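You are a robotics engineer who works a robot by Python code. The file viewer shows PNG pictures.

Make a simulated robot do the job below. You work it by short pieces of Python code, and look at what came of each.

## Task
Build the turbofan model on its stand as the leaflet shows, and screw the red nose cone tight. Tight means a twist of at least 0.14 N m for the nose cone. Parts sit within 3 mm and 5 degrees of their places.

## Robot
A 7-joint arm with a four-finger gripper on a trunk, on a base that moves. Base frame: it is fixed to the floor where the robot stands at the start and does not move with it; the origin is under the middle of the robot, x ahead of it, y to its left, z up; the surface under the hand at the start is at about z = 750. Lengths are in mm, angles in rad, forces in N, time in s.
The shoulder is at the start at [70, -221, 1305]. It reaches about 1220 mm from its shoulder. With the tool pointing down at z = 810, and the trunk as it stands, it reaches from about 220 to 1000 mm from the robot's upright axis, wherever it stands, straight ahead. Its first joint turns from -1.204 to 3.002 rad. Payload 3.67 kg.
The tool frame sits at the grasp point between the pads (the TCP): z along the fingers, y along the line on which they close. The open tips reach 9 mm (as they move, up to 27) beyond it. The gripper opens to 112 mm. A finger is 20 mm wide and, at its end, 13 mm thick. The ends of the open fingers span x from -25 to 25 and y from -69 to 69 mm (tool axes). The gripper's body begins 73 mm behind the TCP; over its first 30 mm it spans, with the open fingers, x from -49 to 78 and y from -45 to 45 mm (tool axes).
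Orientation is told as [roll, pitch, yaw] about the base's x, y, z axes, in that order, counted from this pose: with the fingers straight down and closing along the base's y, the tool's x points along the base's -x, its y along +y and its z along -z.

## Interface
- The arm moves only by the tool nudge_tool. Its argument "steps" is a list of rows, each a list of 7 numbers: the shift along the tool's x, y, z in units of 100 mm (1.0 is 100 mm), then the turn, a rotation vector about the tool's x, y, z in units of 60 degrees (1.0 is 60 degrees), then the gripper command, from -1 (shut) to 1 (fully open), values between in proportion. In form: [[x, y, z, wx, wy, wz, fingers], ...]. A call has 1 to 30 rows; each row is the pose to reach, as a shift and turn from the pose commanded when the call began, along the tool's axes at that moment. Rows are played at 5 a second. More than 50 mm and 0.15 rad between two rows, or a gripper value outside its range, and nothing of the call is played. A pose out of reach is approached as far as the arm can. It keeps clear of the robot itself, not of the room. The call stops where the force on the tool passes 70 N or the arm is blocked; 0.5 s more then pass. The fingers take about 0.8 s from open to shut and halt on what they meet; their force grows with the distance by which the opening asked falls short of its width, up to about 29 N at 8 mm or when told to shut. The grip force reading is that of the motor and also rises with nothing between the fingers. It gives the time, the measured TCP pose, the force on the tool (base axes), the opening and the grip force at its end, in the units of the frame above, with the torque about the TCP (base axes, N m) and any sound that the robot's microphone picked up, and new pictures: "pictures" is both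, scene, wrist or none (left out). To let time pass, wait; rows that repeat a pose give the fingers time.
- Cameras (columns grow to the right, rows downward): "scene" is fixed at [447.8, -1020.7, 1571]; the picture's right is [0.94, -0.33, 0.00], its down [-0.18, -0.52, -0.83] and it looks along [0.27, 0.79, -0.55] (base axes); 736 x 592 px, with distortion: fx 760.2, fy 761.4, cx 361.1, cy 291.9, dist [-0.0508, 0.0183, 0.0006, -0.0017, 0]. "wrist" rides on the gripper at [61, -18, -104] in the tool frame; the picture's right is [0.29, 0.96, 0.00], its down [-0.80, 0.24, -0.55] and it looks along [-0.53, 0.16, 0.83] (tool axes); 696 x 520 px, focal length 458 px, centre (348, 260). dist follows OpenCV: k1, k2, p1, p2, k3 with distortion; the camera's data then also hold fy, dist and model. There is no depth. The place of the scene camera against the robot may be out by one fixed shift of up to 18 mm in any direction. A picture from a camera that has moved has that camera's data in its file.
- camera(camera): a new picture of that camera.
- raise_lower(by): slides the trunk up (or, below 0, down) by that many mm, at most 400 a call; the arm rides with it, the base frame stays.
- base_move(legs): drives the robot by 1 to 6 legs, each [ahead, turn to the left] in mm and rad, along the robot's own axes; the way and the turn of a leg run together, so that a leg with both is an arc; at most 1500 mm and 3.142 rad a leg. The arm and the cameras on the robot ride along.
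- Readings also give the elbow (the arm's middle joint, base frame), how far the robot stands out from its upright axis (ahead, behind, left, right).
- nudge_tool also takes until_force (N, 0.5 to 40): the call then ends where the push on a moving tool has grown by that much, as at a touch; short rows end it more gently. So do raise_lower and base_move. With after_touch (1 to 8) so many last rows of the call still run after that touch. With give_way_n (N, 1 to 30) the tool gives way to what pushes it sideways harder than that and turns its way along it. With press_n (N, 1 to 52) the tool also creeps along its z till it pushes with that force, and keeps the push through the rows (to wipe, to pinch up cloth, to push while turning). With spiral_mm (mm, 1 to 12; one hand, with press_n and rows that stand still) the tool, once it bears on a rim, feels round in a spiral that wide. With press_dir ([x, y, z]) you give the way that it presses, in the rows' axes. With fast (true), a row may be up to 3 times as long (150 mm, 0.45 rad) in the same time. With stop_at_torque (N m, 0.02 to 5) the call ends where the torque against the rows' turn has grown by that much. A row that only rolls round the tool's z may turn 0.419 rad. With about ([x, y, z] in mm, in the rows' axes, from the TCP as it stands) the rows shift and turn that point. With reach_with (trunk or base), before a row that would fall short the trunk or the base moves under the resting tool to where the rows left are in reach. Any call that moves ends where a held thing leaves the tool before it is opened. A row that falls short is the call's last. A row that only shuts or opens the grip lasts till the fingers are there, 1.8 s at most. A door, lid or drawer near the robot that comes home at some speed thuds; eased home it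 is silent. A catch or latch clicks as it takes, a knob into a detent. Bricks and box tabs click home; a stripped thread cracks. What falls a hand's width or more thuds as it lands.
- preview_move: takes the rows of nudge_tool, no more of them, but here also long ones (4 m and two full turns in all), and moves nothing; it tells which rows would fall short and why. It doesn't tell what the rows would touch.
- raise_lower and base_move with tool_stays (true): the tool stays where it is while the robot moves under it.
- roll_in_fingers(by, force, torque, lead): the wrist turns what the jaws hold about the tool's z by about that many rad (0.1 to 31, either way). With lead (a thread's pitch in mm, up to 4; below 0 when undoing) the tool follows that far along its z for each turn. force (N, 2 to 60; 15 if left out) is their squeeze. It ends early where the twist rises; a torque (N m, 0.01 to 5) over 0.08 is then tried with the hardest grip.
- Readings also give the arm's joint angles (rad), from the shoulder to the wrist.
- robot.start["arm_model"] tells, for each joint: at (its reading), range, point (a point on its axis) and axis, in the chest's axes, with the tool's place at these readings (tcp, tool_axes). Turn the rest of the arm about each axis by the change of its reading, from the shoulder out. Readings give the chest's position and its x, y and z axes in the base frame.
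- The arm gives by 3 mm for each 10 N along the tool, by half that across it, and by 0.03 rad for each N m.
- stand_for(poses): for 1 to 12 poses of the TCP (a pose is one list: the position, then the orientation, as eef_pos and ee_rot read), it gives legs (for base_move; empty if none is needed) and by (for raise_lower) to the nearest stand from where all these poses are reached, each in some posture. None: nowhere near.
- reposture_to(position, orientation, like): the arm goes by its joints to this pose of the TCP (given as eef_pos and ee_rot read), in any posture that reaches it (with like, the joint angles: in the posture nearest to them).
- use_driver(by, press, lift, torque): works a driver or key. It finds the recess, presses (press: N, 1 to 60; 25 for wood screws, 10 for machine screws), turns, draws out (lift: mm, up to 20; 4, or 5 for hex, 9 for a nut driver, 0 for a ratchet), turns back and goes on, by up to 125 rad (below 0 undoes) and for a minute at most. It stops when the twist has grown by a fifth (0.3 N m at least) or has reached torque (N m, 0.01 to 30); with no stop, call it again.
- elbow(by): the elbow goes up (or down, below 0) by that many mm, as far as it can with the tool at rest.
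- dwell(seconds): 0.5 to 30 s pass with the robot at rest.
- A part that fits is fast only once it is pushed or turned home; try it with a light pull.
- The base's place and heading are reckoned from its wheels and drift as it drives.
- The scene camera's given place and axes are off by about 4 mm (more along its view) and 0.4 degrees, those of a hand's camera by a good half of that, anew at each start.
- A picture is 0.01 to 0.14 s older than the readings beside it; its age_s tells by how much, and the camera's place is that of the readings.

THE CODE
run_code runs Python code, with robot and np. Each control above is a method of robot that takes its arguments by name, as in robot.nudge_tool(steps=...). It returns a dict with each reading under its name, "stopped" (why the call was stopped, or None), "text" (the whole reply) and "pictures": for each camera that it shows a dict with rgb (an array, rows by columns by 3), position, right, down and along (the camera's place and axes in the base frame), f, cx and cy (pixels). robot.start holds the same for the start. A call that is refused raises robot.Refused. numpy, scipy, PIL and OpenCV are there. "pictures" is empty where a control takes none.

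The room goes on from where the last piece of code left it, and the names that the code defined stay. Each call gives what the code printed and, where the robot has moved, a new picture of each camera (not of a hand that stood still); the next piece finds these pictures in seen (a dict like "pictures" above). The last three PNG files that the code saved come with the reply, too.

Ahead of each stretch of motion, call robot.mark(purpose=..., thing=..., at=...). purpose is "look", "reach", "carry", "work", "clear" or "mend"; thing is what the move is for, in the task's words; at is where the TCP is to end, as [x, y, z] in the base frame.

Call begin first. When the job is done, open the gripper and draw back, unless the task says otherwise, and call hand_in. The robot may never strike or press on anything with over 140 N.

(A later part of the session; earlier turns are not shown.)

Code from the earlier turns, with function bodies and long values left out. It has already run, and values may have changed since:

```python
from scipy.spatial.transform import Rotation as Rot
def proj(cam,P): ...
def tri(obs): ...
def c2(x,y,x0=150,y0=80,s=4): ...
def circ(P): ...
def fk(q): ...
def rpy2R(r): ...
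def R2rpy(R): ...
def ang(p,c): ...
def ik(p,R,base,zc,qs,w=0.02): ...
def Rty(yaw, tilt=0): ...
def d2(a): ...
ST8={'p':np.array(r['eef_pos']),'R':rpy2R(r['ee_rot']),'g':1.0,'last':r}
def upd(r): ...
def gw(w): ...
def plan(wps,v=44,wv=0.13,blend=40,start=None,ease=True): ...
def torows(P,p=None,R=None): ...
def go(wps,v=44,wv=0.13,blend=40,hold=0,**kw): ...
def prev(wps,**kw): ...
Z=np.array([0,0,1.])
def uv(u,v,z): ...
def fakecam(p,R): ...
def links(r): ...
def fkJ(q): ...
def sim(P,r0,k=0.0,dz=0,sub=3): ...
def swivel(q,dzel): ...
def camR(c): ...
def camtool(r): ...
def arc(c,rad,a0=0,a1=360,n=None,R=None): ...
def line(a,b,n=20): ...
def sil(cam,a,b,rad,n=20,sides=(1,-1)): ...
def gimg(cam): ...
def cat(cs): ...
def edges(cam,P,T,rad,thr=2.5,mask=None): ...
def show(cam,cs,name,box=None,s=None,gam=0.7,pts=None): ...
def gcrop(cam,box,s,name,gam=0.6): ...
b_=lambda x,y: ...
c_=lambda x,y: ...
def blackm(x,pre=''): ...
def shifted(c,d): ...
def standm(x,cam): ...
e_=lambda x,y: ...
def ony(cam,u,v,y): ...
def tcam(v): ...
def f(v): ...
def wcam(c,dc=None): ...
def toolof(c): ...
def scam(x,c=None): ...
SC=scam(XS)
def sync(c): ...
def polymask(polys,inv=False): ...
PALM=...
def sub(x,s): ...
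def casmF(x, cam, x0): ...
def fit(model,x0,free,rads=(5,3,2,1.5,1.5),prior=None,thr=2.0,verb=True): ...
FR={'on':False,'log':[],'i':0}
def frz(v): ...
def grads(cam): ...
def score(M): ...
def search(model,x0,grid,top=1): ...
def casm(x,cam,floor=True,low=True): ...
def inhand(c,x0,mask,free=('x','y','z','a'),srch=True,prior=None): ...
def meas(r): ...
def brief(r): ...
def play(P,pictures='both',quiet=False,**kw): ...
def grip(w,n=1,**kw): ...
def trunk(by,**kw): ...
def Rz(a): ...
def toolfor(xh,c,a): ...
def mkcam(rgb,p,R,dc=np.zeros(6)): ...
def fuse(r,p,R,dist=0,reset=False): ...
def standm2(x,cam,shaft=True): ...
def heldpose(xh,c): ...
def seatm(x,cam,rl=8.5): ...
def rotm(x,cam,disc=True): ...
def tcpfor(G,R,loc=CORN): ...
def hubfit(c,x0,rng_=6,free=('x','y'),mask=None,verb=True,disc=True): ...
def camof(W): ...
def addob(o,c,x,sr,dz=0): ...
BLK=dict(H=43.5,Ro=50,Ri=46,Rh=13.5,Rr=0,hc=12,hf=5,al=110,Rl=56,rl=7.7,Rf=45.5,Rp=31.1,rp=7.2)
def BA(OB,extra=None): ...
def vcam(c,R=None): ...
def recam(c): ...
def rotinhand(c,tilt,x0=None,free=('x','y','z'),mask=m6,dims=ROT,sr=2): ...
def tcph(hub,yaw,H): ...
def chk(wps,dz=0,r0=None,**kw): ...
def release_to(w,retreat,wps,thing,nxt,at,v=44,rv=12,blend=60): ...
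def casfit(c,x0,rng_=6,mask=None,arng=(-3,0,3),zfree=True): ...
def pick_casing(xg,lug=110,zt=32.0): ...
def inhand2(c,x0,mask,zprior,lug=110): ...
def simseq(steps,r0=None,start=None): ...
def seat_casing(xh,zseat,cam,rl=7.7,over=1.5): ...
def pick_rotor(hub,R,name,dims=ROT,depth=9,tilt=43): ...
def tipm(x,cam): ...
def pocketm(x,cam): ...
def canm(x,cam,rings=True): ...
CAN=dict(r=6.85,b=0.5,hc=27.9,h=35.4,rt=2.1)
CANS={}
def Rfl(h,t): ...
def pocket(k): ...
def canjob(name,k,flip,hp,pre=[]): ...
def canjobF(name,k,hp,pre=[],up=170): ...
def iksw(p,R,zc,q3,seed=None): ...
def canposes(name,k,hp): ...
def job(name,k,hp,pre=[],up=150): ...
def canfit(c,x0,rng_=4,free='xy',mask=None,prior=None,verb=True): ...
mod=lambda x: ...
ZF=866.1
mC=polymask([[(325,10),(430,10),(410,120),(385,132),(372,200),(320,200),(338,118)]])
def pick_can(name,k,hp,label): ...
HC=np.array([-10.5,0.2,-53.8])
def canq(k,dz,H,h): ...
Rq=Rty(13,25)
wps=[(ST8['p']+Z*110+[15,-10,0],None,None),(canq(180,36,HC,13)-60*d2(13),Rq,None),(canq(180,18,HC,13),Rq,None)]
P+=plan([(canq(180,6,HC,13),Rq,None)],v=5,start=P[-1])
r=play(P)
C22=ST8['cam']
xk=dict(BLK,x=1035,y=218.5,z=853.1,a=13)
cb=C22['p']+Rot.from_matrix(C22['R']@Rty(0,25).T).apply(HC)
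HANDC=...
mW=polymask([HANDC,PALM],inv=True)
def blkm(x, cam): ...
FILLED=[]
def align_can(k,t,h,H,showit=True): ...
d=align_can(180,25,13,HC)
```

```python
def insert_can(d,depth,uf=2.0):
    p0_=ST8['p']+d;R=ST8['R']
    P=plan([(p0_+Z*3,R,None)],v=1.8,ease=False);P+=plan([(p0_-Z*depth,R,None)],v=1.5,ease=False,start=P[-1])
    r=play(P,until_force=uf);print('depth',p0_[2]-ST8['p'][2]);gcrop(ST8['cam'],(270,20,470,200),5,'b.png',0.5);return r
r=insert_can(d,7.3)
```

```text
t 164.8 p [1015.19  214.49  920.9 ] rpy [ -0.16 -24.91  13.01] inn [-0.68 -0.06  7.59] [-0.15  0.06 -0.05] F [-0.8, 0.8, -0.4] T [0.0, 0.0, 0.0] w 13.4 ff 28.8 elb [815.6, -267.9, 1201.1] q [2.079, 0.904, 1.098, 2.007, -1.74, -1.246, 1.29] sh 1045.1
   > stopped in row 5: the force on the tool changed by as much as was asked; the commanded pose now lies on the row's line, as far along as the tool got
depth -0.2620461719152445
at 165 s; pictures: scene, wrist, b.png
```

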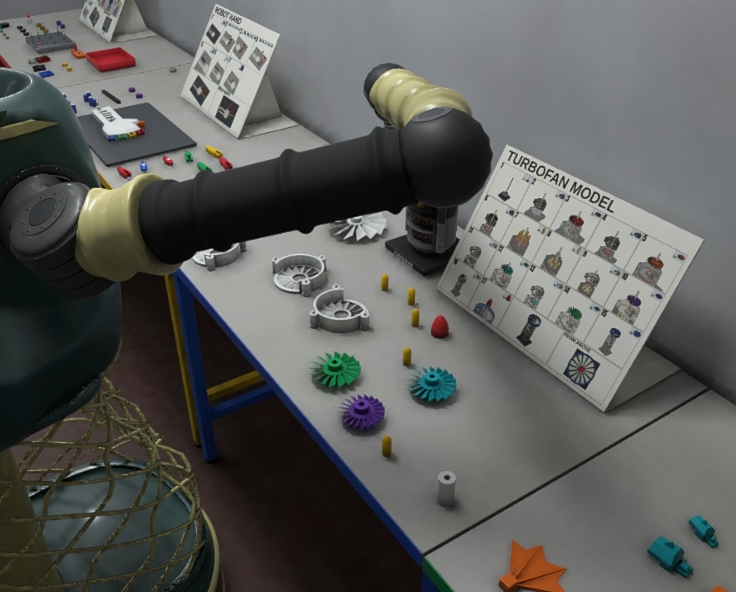

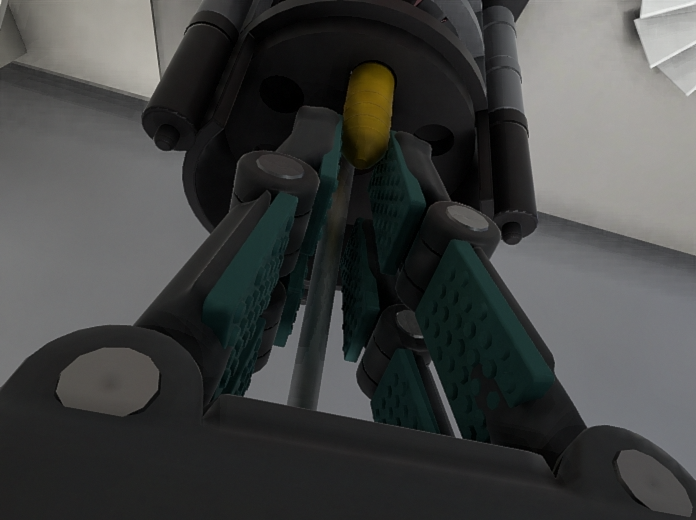

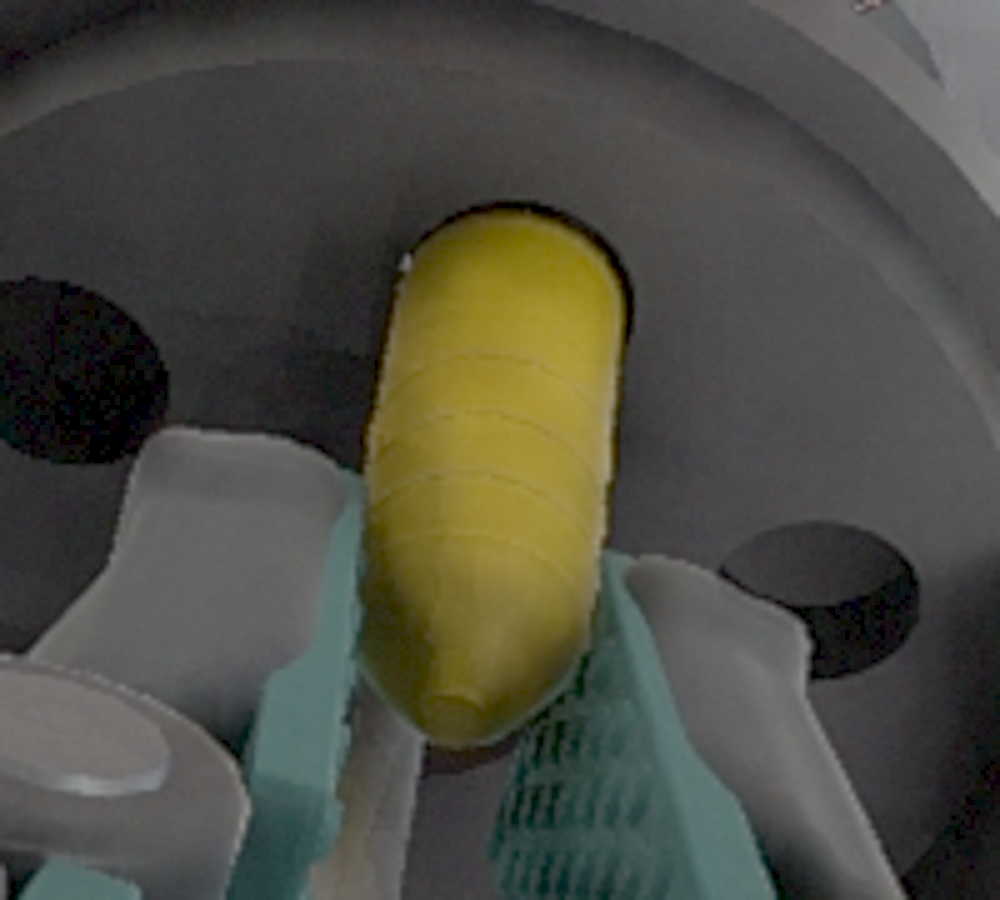

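```python
import inspect
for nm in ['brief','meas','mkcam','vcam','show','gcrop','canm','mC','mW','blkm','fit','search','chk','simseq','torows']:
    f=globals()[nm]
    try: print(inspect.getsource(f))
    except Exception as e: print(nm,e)
r=robot.camera(camera='wrist');
ST8['cam']=mkcam(r['pictures']['wrist']['rgb'],ST8['p'],ST8['Rm'])
d=align_can(180,25,13,HC)
gcrop(ST8['cam'],(270,20,470,200),5,'b.png',0.5)
print(ST8['last']['text'])
```

```text
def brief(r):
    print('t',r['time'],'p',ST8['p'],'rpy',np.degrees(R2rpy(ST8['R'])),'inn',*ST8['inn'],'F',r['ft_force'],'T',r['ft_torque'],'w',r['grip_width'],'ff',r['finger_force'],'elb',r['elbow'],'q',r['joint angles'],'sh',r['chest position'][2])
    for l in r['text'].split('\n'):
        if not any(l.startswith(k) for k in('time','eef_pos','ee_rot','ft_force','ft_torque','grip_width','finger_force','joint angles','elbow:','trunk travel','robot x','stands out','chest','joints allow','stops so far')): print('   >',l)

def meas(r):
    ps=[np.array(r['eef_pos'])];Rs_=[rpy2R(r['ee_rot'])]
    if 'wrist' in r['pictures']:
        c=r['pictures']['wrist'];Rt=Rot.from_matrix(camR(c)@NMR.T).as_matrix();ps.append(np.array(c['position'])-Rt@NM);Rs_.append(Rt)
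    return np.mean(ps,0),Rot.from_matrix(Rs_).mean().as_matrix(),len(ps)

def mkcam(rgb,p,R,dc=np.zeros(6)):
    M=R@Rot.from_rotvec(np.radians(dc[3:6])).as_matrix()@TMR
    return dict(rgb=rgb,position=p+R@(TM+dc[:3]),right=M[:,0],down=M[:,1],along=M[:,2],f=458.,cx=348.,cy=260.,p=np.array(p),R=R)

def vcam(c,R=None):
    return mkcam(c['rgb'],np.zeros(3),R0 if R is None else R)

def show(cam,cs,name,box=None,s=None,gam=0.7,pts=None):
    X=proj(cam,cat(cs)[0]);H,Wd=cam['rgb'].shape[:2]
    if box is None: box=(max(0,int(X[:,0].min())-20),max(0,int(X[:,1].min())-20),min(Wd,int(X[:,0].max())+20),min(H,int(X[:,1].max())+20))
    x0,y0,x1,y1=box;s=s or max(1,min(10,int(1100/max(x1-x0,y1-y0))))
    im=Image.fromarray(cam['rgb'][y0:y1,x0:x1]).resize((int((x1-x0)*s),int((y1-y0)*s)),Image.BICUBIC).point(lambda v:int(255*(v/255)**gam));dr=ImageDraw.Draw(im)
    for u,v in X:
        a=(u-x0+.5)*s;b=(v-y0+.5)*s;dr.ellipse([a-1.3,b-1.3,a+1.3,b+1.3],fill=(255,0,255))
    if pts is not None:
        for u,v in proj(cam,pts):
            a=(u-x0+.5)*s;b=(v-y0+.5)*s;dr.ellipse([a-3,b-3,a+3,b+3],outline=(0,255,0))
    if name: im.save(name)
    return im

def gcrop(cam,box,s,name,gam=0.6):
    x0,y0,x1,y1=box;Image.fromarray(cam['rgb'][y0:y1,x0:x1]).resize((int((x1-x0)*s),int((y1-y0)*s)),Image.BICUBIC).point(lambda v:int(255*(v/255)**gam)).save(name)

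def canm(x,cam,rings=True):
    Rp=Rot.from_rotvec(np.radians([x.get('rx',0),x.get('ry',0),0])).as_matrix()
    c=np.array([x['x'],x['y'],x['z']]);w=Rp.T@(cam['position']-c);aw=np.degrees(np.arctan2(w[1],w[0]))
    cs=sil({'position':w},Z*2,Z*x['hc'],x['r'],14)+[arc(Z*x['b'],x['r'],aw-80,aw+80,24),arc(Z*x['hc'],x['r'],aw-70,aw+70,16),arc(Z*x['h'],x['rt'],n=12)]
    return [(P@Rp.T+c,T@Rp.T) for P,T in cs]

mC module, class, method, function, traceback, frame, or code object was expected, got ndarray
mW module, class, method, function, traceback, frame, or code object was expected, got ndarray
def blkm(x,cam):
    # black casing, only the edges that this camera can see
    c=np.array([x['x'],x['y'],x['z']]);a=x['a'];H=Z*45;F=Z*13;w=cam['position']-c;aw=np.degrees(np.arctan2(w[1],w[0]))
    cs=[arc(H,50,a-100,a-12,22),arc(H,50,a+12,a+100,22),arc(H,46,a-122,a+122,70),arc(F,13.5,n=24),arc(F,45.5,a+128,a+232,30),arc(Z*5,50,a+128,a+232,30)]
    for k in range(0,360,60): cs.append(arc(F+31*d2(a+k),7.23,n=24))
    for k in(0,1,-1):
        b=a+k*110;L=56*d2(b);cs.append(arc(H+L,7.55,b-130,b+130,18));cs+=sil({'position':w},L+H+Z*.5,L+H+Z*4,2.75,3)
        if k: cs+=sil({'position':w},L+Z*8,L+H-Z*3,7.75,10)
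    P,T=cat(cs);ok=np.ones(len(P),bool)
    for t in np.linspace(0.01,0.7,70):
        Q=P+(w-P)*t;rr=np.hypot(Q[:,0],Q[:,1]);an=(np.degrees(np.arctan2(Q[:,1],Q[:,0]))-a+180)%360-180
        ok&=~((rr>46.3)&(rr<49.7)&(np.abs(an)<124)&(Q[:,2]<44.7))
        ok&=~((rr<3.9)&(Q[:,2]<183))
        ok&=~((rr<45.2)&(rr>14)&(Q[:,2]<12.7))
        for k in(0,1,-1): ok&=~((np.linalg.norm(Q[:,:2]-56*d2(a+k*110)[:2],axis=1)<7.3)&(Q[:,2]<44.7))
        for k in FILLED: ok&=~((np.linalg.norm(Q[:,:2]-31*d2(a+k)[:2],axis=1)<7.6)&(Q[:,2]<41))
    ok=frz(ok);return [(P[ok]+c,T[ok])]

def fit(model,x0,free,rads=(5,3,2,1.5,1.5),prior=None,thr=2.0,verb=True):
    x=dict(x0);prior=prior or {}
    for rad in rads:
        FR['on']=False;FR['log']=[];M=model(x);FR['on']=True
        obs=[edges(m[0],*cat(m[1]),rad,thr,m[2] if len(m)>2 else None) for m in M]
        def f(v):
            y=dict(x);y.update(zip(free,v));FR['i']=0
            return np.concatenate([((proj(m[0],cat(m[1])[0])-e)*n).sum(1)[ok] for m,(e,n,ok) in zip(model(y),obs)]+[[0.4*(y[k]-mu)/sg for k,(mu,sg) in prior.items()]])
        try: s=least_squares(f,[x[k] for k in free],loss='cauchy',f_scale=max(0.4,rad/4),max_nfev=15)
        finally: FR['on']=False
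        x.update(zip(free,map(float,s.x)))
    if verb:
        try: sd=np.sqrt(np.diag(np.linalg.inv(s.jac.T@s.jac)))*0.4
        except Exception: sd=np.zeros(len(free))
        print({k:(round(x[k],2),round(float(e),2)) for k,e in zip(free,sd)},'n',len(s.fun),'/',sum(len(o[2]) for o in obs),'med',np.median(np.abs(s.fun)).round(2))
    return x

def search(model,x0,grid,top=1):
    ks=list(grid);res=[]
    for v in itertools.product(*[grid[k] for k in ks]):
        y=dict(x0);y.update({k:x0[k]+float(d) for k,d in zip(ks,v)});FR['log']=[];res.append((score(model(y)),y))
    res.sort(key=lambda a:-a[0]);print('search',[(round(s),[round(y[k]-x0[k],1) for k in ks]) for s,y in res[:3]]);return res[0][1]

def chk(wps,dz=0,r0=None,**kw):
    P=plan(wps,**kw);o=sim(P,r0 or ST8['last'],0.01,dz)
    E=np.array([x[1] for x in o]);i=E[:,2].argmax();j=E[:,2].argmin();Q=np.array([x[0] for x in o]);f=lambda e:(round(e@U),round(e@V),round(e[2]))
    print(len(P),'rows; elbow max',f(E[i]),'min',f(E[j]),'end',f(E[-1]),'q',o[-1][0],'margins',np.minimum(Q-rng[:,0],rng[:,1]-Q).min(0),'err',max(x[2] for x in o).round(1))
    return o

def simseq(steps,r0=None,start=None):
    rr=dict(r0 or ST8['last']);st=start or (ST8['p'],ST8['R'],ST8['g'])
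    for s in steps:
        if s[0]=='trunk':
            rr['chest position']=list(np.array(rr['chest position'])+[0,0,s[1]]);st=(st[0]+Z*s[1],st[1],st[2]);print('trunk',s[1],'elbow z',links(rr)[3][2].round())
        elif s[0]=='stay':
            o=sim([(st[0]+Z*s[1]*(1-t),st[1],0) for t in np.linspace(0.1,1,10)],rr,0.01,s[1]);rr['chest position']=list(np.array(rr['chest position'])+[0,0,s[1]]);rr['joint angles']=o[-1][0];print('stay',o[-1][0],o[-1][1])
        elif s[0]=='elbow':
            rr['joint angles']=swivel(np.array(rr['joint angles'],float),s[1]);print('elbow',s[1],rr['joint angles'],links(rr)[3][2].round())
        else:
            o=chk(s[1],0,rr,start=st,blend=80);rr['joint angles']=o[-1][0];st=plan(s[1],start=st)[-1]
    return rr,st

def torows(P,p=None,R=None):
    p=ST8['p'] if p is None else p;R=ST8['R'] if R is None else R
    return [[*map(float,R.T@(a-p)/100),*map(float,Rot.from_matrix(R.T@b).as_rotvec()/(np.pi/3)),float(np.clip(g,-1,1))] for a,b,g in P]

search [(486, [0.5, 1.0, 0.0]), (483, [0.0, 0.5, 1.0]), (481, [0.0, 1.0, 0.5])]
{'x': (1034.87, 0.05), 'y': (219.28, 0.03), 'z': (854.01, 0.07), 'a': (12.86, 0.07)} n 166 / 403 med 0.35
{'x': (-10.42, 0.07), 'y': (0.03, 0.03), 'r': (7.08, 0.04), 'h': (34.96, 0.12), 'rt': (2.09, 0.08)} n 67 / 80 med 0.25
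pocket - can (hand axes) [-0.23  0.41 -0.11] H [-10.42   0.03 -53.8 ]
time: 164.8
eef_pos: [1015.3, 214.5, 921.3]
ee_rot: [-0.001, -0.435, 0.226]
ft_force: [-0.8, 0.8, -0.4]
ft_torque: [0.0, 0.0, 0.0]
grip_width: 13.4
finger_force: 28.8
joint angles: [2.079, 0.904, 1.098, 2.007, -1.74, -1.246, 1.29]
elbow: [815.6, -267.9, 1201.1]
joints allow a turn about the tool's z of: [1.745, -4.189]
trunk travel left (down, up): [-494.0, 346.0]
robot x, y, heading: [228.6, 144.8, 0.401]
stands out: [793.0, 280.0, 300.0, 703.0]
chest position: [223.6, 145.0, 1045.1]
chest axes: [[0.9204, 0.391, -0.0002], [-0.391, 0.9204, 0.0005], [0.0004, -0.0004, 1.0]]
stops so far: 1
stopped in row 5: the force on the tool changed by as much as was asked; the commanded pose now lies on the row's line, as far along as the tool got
at 165 s; pictures: a.png, b.png
```

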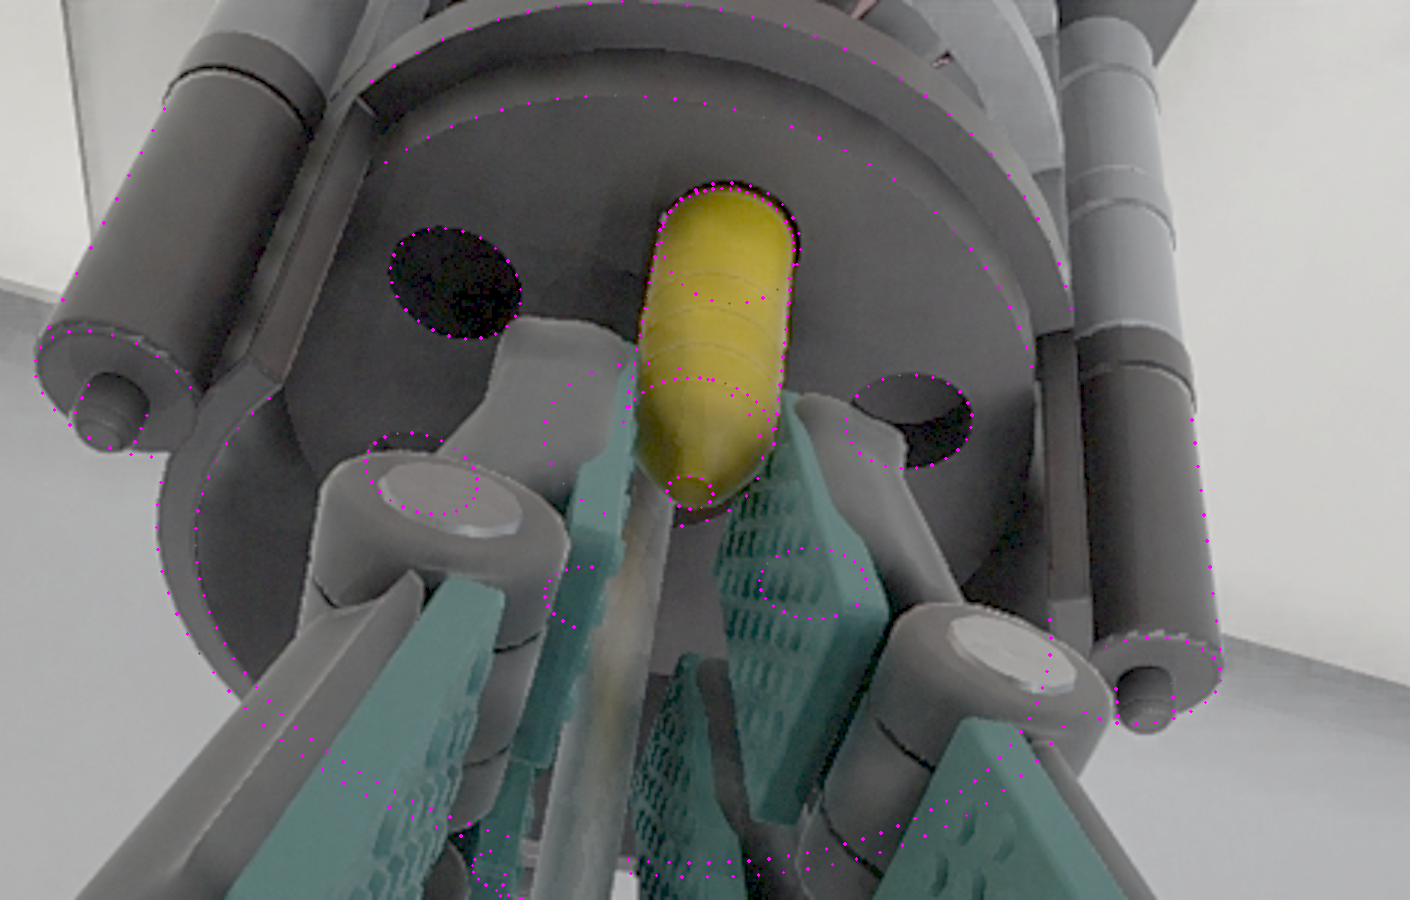

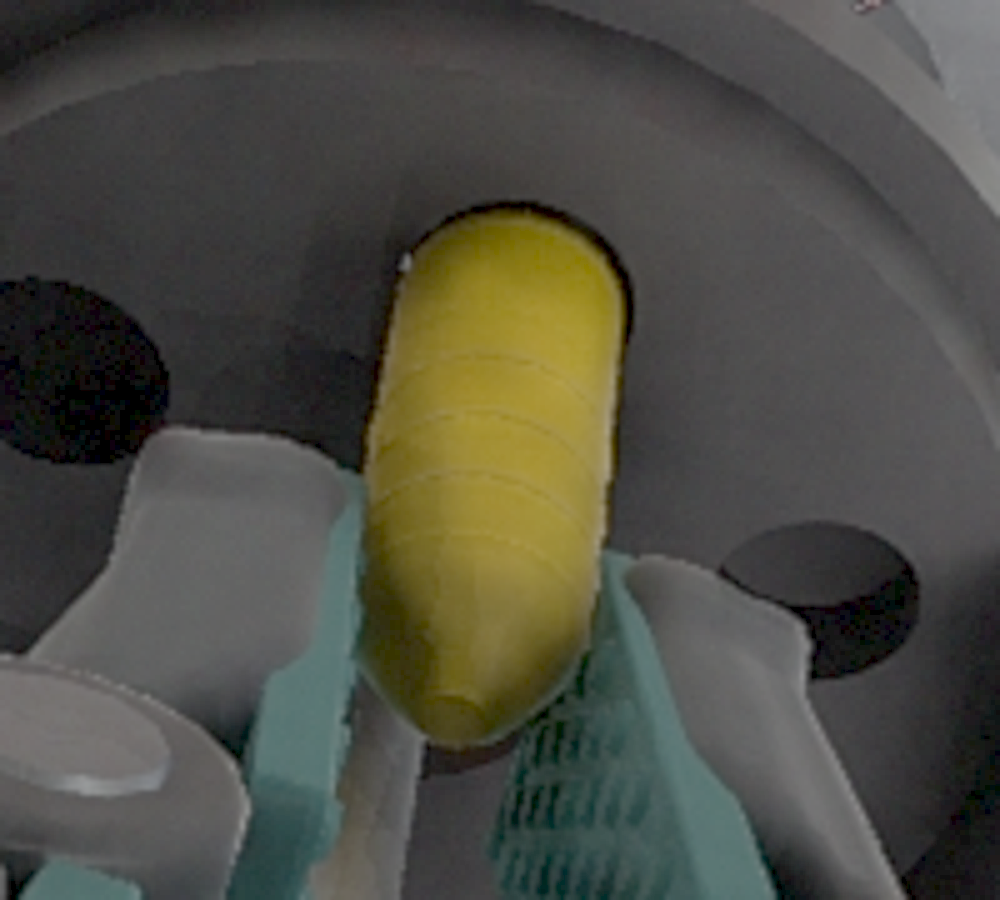

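```python
dd=Rz(13)@np.array([-0.3,0.45,0]);p0_=ST8['p']+dd;R=ST8['R']
robot.mark(purpose="carry",thing="yellow can 1",at=(p0_-Z*7).tolist())
P=plan([(p0_,R,None)],v=1.5,ease=False);P+=plan([(p0_-Z*7.0,R,None)],v=1.8,ease=False,start=P[-1])
r=play(P,until_force=5);print('depth',p0_[2]-ST8['p'][2]);gcrop(ST8['cam'],(270,20,470,200),5,'b.png',0.5)
```

```text
t 166.1 p [1015.76  215.25  914.31] rpy [ -0.18 -24.89  13.03] inn [1.88 0.75 0.79] [-0.05  0.01  0.01] F [0.5, -1.0, -0.6] T [0.01, 0.01, -0.02] w 13.4 ff 28.9 elb [814.9, -265.7, 1197.5] q [2.073, 0.901, 1.091, 2.007, -1.749, -1.239, 1.297] sh 1045.1
depth 6.592672022454849
at 166 s; pictures: scene, wrist, b.png
```

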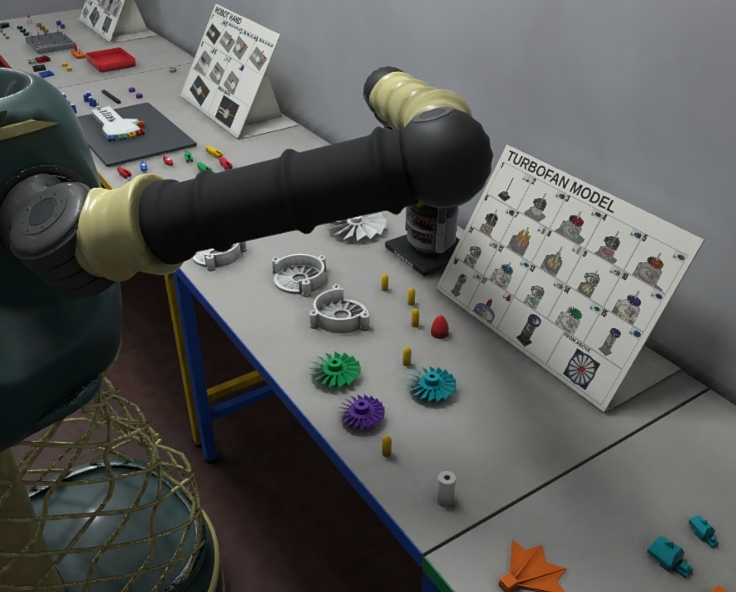

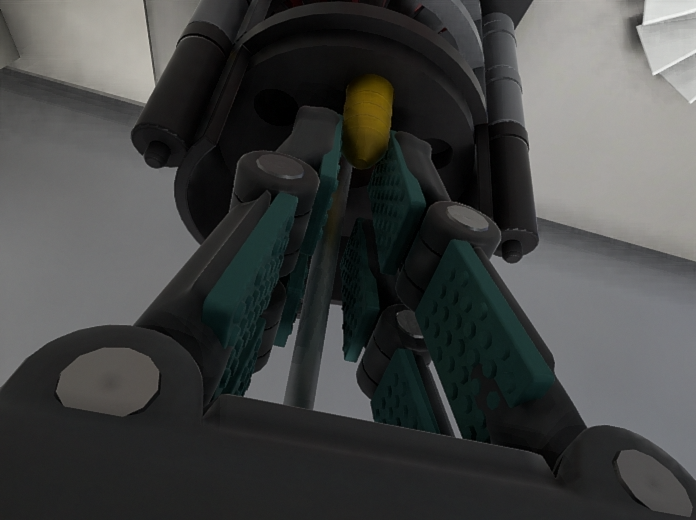

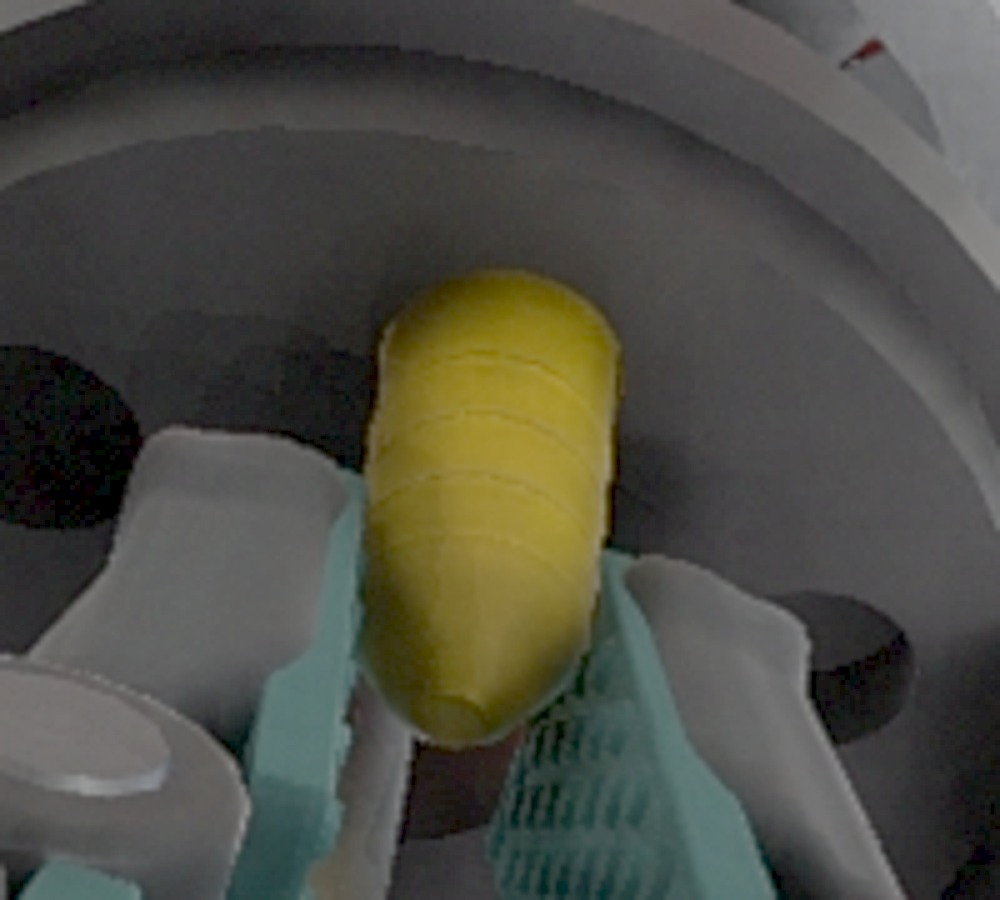

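```python
FILLED.append(180)
sc=dict(SC,rgb=seen['scene']['rgb'])
print(CANS,CAN)
for n in ['y2','y3','y4','y5','y6']:
    x=canfit(sc,dict(CAN,x=CANS[n][0],y=CANS[n][1],z=750),4,'xy')
    print(n,CANS[n],x['x'],x['y'])
Rp,pp,Rq,pq,h=canposes('y5',120,45);print(pp,pq,h)
R=ST8['R'];ret=[(ST8['p']-R[:,2]*55,R,gw(19))]
wps=[(pp+Z*90+np.array([10,60,0]),Rp,gw(30)),(pp+Z*26,Rp,gw(30))]
simseq([('go',ret+wps),('go',[(pp,Rp,None)]),('go',[(pp+Z*100,Rp,None),(pq+Z*70-60*d2(h),Rq,None),(pq+Z*8,Rq,None)]),('go',[(pq-Z*5,Rq,None)])])
```

```text
{'y2': array([896.38, 123.46, 750.  ]), 'y3': array([925.87,  62.52, 750.  ]), 'y4': array([906.09,  -2.81, 750.  ]), 'y1': array([735. , 365.5, 750. ]), 'y6': array([ 744.5, -281.8,  750. ]), 'y5': array([ 851, -104,  750])} {'r': 6.85, 'b': 0.5, 'hc': 27.9, 'h': 34.9, 'rt': 2.1}
search [(213, [np.float64(1.0), np.float64(-3.0)]), (210, [np.float64(0.5), np.float64(-3.0)]), (210, [np.float64(1.0), np.float64(-3.5)])]
{'x': (897.64, 0.31), 'y': (121.56, 0.35)} n 62 / 80 med 0.29
y2 [896.38 123.46 750.  ] 897.6358571330616 121.55628207593384
search [(211, [np.float64(-1.0), np.float64(-4.0)]), (211, [np.float64(-0.5), np.float64(-2.5)]), (211, [np.float64(0.0), np.float64(-3.5)])]
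{'x': (927.93, 0.25), 'y': (60.44, 0.33)} n 64 / 80 med 0.24
y3 [925.87  62.52 750.  ] 927.9306118088599 60.442136929113204
search [(215, [np.float64(1.0), np.float64(-2.5)]), (214, [np.float64(1.5), np.float64(-2.0)]), (214, [np.float64(0.5), np.float64(-4.0)])]
{'x': (908.98, 0.26), 'y': (-5.14, 0.29)} n 76 / 80 med 0.32
y4 [906.09  -2.81 750.  ] 908.9770775837726 -5.143104919205279
search [(215, [np.float64(1.5), np.float64(1.0)]), (214, [np.float64(1.0), np.float64(1.5)]), (214, [np.float64(0.5), np.float64(0.5)])]
{'x': (853.82, 0.18), 'y': (-102.18, 0.27)} n 63 / 80 med 0.19
y5 [ 851 -104  750] 853.8237025603746 -102.17601895472113
search [(216, [np.float64(3.0), np.float64(-3.5)]), (215, [np.float64(3.5), np.float64(-4.0)]), (215, [np.float64(3.0), np.float64(-3.0)])]
{'x': (748.72, 0.18), 'y': (-284.57, 0.26)} n 64 / 80 med 0.24
y6 [ 744.5 -281.8  750. ] 748.7152915416119 -284.56672298060664
[858.84 -96.16 803.68] [1021.42  233.07  919.78] -47
12 rows; elbow max (704, -472, 1211) min (349, -636, 965) end (349, -636, 965) q [ 2.16  1.86  1.05  2.39 -1.73 -1.28  0.19] margins [0.75 0.71 1.45 0.12 1.13 0.7  1.71] err 0.0
1 rows; elbow max (346, -636, 964) min (346, -636, 964) end (346, -636, 964) q [ 2.13  1.86  1.    2.38 -1.77 -1.23  0.19] margins [0.84 0.7  1.56 0.13 1.09 0.77 2.82] err 0.0
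18 rows; elbow max (782, -340, 1250) min (349, -636, 965) end (785, -359, 1222) q [ 2.04  0.68  1.11  1.81 -1.59 -1.63  2.26] margins [0.75 0.71 1.39 0.11 1.09 0.31 0.71] err 0.0
1 rows; elbow max (787, -358, 1217) min (787, -358, 1217) end (787, -358, 1217) q [ 2.03  0.68  1.1   1.81 -1.6  -1.61  2.27] margins [0.94 1.08 1.46 0.7  1.26 0.39 0.73] err 0.0
at 166 s; pictures: none, as the robot has not moved
```

```python
CANS['y5']=np.array([851.5,-100.2,750.]);CANS['y6']=np.array([746.2,-282.4,750.])
Rp,pp,Rq,pq,h=canposes('y5',120,45)
R=ST8['R'];ret=[(ST8['p']-R[:,2]*55,R,gw(19))]
wps=[(pp+Z*90+np.array([10,60,0]),Rp,gw(30)),(pp+Z*28,Rp,gw(30))]
r=release_to(19,ret,wps,"yellow can 1","yellow can 2",pp,rv=14)
c=ST8['cam'];x=canfit(c,dict(CAN,x=CANS['y5'][0],y=CANS['y5'][1],z=750),4,'xy');show(c,canm(x,c),'a.png',gam=0.9)
```

```text
t 166.7 p [1015.65  215.43  914.09] rpy [ -0.14 -24.9   13.  ] inn [-0.46  0.75 -0.91] [ 0.12 -0.   -0.03] F [0.9, -0.9, 0.0] T [-0.04, 0.02, 0.0] w 19.1 ff 0.0 elb [813.6, -264.1, 1199.2] q [2.073, 0.901, 1.089, 2.009, -1.749, -1.237, 1.297] sh 1045.1
   > mean force: [-0.34, -0.01, -0.19]
t 169.9 p [859.37 -92.79 830.72] rpy [ -0.   -25.02  45.05] inn [ 0.06 -0.73 -1.64] [ 0.05 -0.05  0.18] F [0.5, 0.4, -0.6] T [0.0, -0.01, 0.01] w 29.7 ff 0.1 elb [496.4, -532.4, 967.2] q [2.154, 1.85, 1.047, 2.388, -1.73, -1.279, 0.194] sh 1045.9
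search [(222, [np.float64(-1.0), np.float64(1.0)]), (221, [np.float64(-0.5), np.float64(1.0)]), (215, [np.float64(-1.0), np.float64(1.5)])]
{'x': (850.74, 0.04), 'y': (-98.94, 0.04)} n 75 / 80 med 0.36
at 170 s; pictures: scene, wrist, a.png
```

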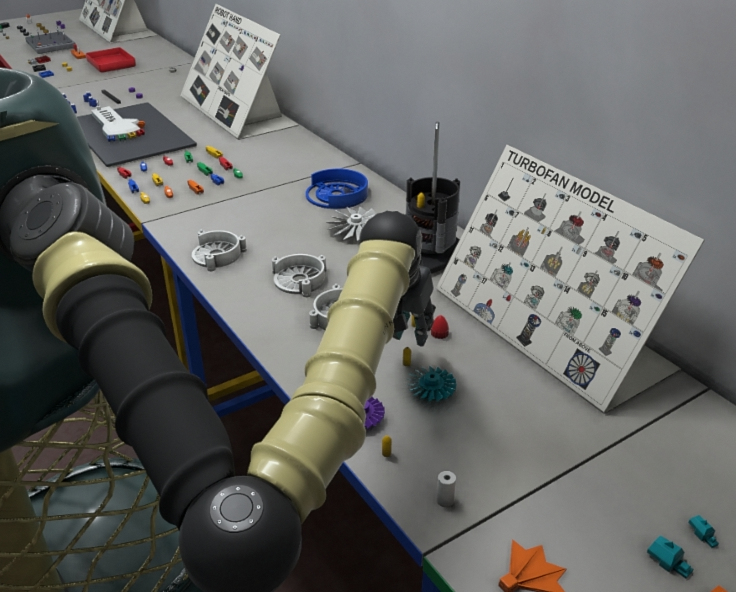

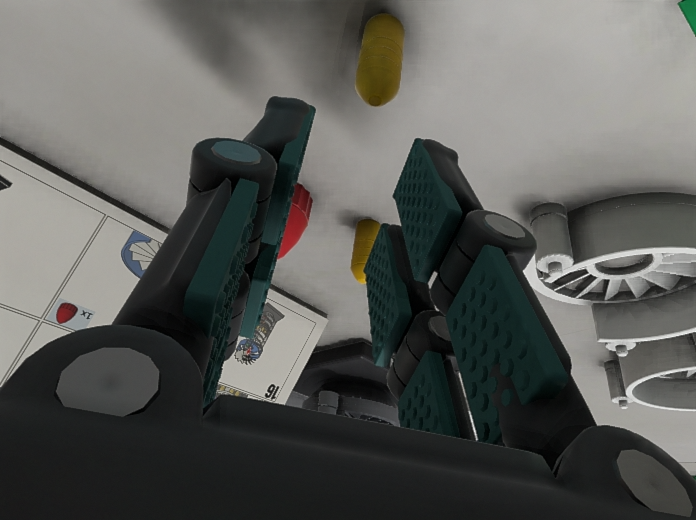

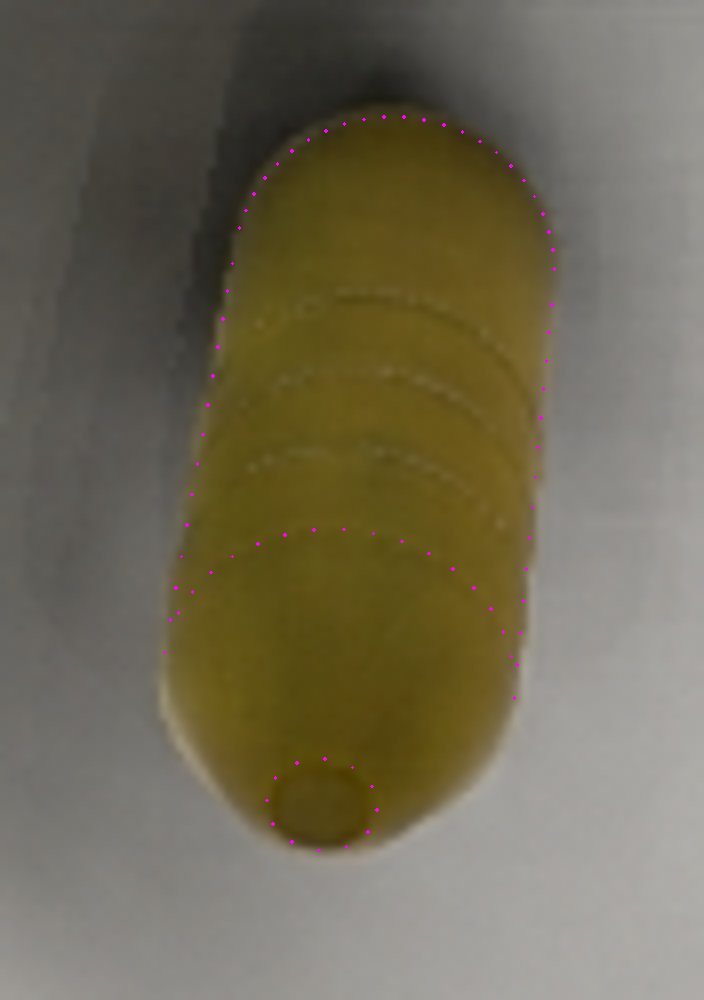

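```python
CANS['y5']=np.array([x['x'],x['y'],750.])
x,ok=pick_can('y5',120,45,'yellow can 2');print(x,ok)
```

```text
t 171.9 p [858.55 -90.79 803.88] rpy [ -0.   -25.01  45.02] inn [-0.05  0.79  0.51] [ 0.02 -0.03  0.08] F [0.2, -0.5, -0.3] T [-0.01, -0.01, -0.01] w 26.8 ff 0.1 elb [494.3, -531.3, 965.4] q [2.128, 1.848, 1.004, 2.386, -1.775, -1.229, 0.201] sh 1045.9
search [(185, [np.float64(-2.0), np.float64(-1.0)]), (176, [np.float64(-2.0), np.float64(-0.5)]), (172, [np.float64(-2.5), np.float64(-1.0)])]
{'x': (-12.73, 0.18), 'y': (-0.74, 0.05), 'z': (-54.0, 0.23)} n 75 / 80 med 0.33
can error [-1.65 -0.74 -0.32] want [-11.08  -0.   -53.68]
t 172.8 p [858.25 -92.46 804.45] rpy [  0.03 -25.02  45.02] inn [0.95 0.21 1.06] [0.07 0.   0.09] F [-0.4, -0.3, -0.4] T [0.04, 0.0, 0.0] w 14.0 ff 28.3 elb [492.6, -531.4, 972.0] q [2.128, 1.854, 1.005, 2.386, -1.773, -1.23, 0.194] sh 1045.9
   > mean force: [-0.12, 0.06, -0.03]
search [(192, [np.float64(0.0), 0.0]), (175, [np.float64(-0.5), 0.0]), (159, [np.float64(0.0), 0.5])]
{'x': (-10.93, 0.16), 'y': (-0.02, 0.04), 'z': (-54.38, 0.2)} n 74 / 80 med 0.28
{'r': 6.85, 'b': 0.5, 'hc': 27.9, 'h': 34.9, 'rt': 2.1, 'x': -10.929739331579686, 'y': -0.024709278346569753, 'z': -54.377954830666255} True
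at 173 s; pictures: scene, wrist, a.png
```

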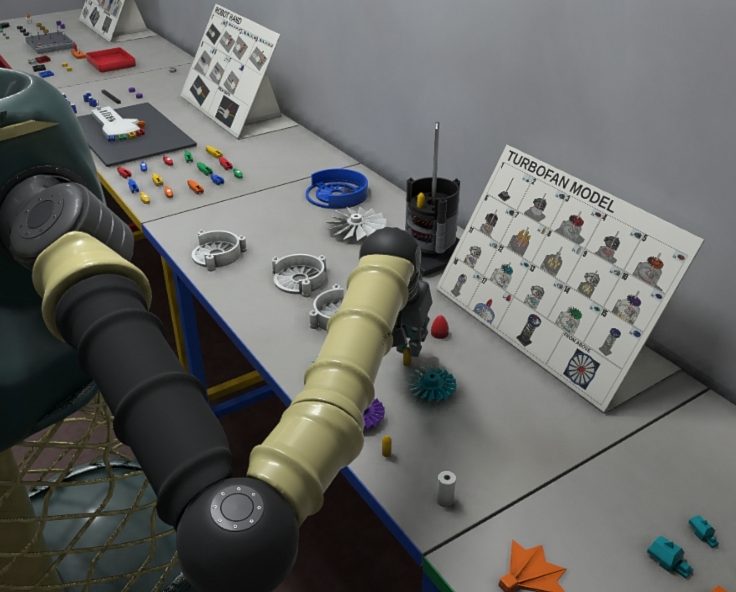

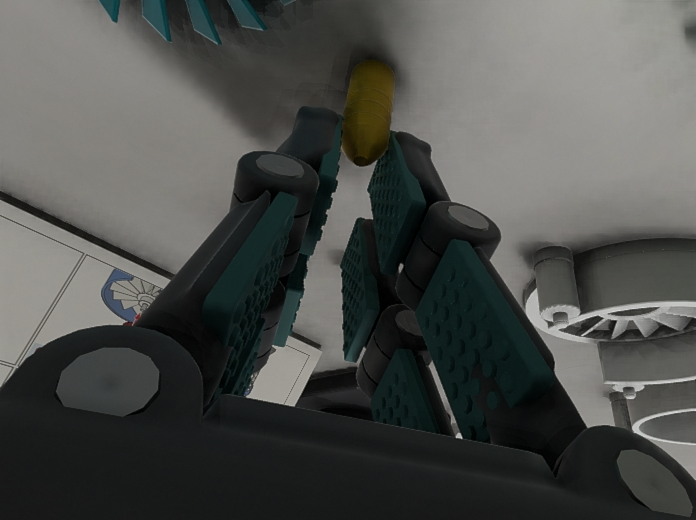

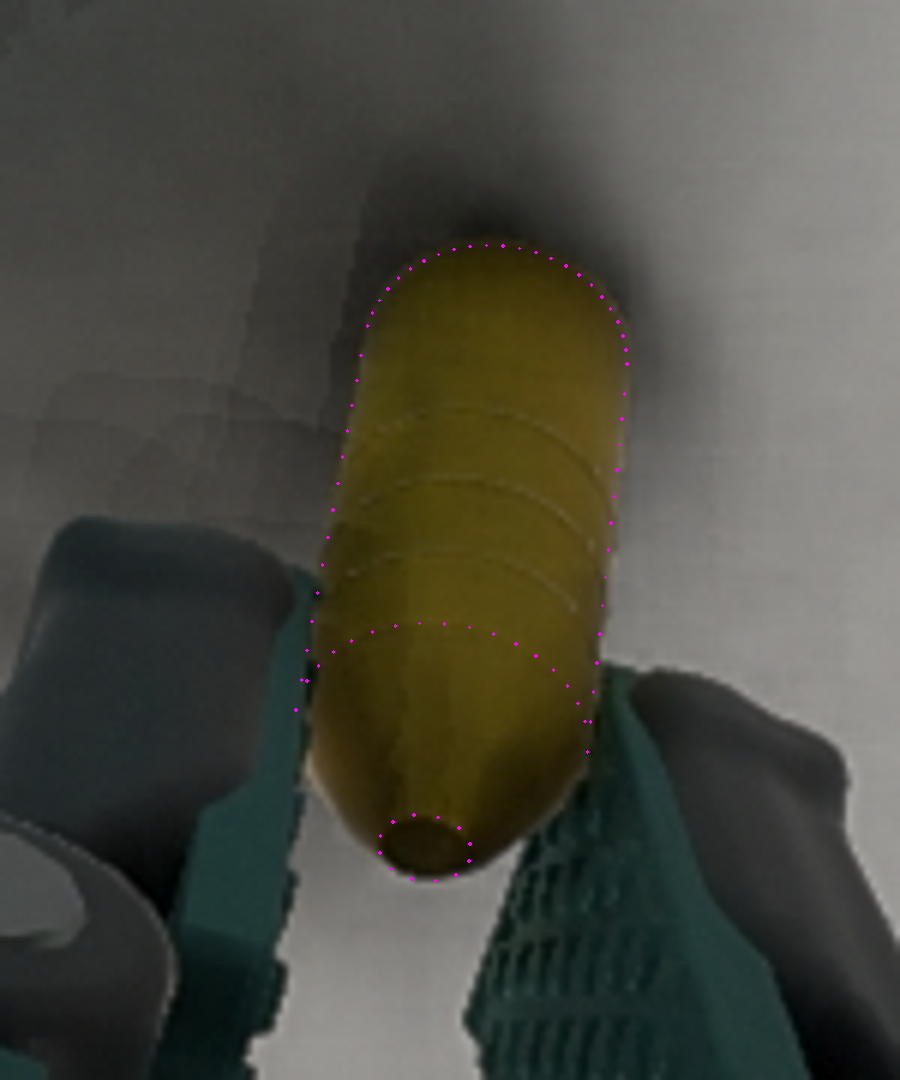

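```python
HC=np.array([x['x'],x['y'],x['z']]);k=120;h=-47;Rq=Rty(h,25)
A=canq(k,48,HC,h)-32*d2(h);print(A,canq(k,0,HC,h))
p=ST8['p'];wps=[(p+Z*80,None,None),(np.array([905,215,A[2]]),Rty(-28,25),None),(A-30*d2(h),Rq,None),(A,Rq,None)]
chk(wps,blend=60)
robot.mark(purpose="carry",thing="yellow can 2",at=canq(k,-5,HC,h).tolist())
r=go(wps,blend=60)
c=ST8['cam']
d=align_can(k,25,h,HC)
```

```text
[999.51 256.6  968.48] [1021.33  233.2   920.48]
17 rows; elbow max (785, -338, 1249) min (352, -637, 969) end (785, -341, 1245) q [ 2.08  0.64  1.14  1.81 -1.53 -1.67  2.28] margins [0.77 0.72 1.39 0.08 1.07 0.33 0.69] err 0.0
t 176.7 p [999.71 257.04 968.82] rpy [  0.01 -24.99 -46.99] inn [0.34 0.72 0.56] [ 0.07 -0.03  0.07] F [0.1, -0.4, -0.3] T [-0.03, 0.02, 0.0] w 14.0 ff 28.8 elb [840.6, -141.1, 1248.9] q [2.08, 0.639, 1.143, 1.81, -1.532, -1.667, 2.283] sh 1046.5
search [(458, [0.5, 0.5, 0.5]), (452, [0.5, 0.5, 1.0]), (441, [1.5, 0.0, -1.0])]
{'x': (1035.87, 0.08), 'y': (218.93, 0.1), 'z': (853.23, 0.18), 'a': (13.03, 0.06)} n 151 / 372 med 0.27
{'x': (-11.32, 0.06), 'y': (0.02, 0.03), 'r': (7.06, 0.03), 'h': (35.38, 0.09), 'rt': (2.0, 0.05)} n 73 / 80 med 0.15
pocket - can (hand axes) [ 32.88   0.36 -48.22] H [-11.32   0.02 -54.38]
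at 177 s; pictures: scene, wrist, a.png
```

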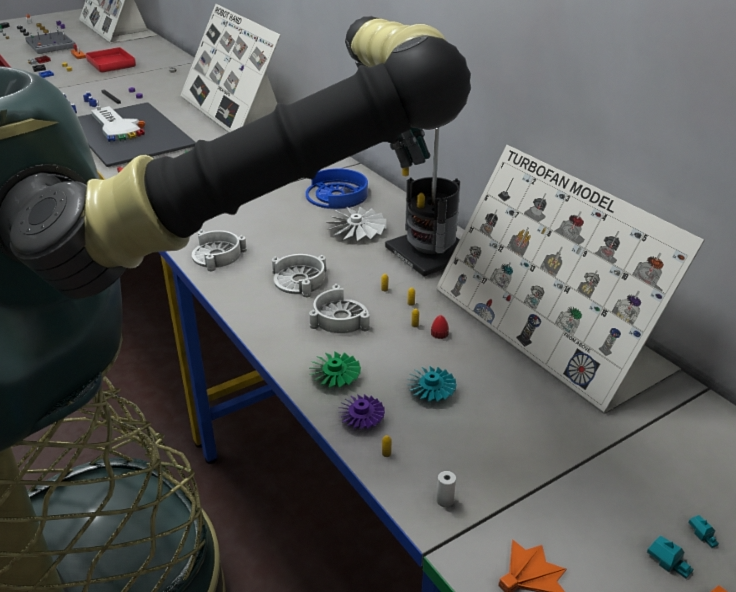

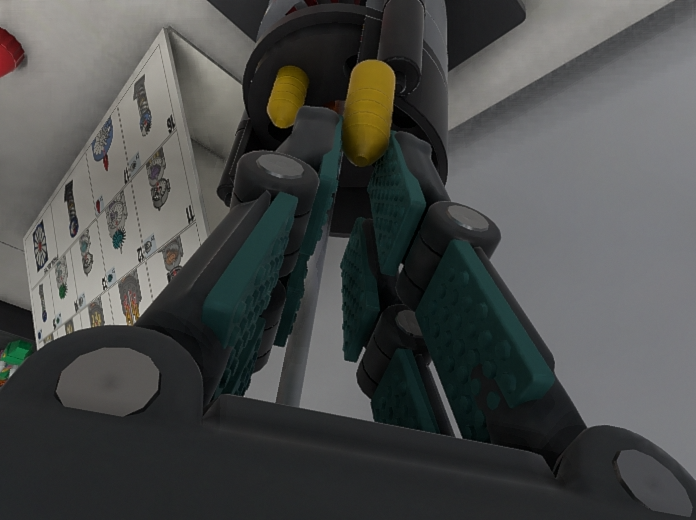

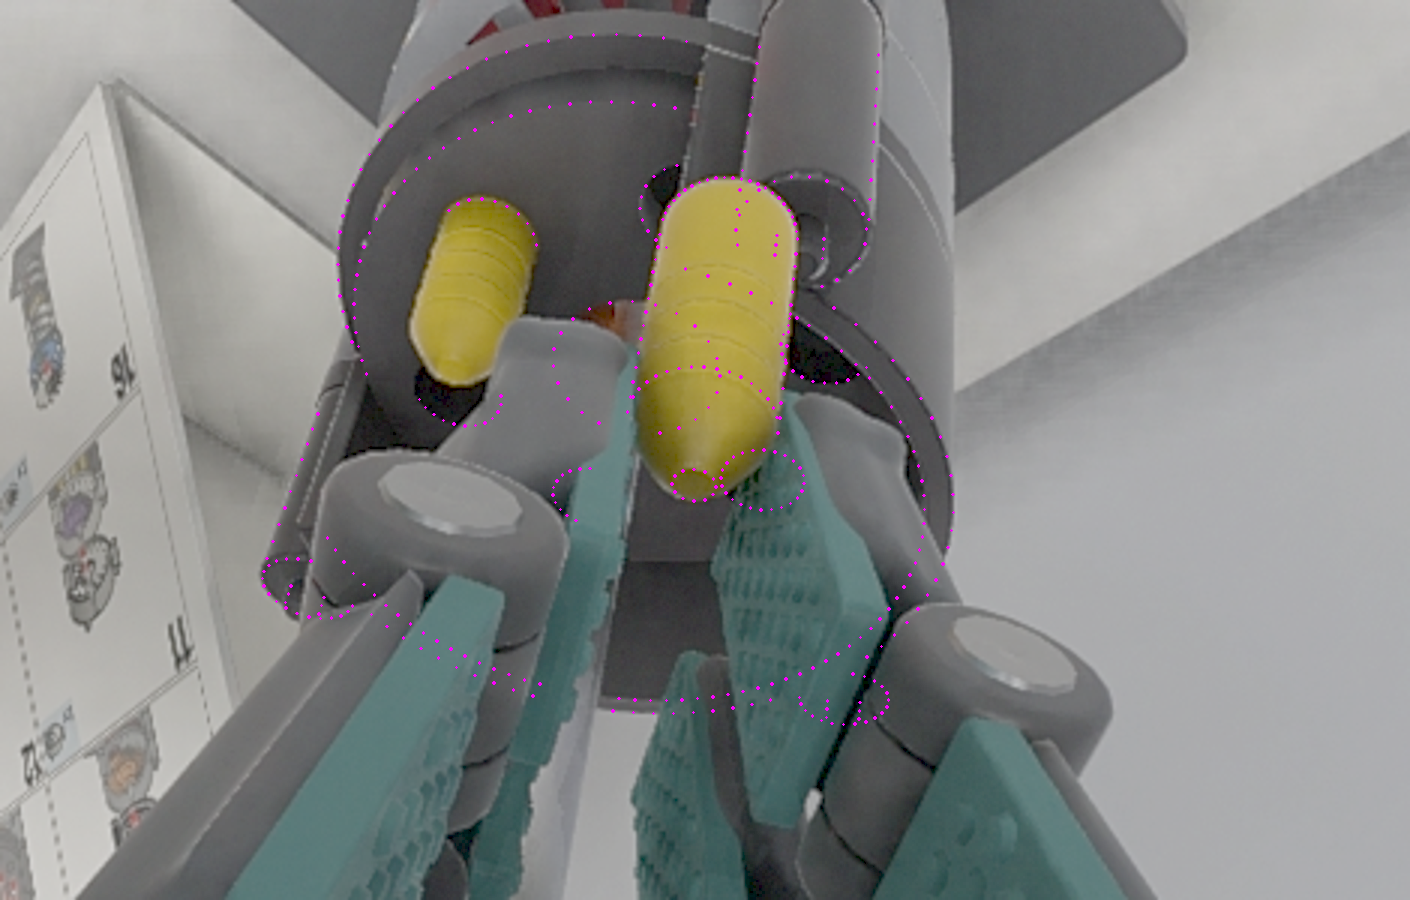

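```python
T=ST8['p']+d
r=go([(T+Z*46,Rq,None),(T+Z*5,Rq,None)],v=5,blend=10,until_force=3)
d=align_can(k,25,h,HC);gcrop(ST8['cam'],(270,10,470,190),5,'b.png',0.5)
```

```text
t 180.4 p [1022.26  233.18  925.46] rpy [  0.02 -25.01 -47.  ] inn [-0.34 -0.14 -0.35] [ 0.03 -0.16  0.09] F [-0.1, -0.4, 0.5] T [0.01, 0.0, 0.01] w 14.0 ff 29.0 elb [846.0, -157.4, 1227.7] q [2.047, 0.675, 1.098, 1.81, -1.588, -1.613, 2.262] sh 1044.6
search [(457, [1.0, 1.0, 1.5]), (452, [1.0, 1.0, 1.0]), (427, [1.5, 0.5, 0.5])]
{'x': (1036.27, 0.04), 'y': (219.34, 0.05), 'z': (853.83, 0.1), 'a': (12.85, 0.05)} n 150 / 372 med 0.29
{'x': (-10.81, 0.08), 'y': (0.08, 0.04), 'r': (7.05, 0.05), 'h': (34.93, 0.12), 'rt': (2.07, 0.07)} n 59 / 80 med 0.22
pocket - can (hand axes) [-0.6   0.7  -4.23] H [-10.81   0.08 -54.38]
at 180 s; pictures: scene, wrist, a.png, b.png
```

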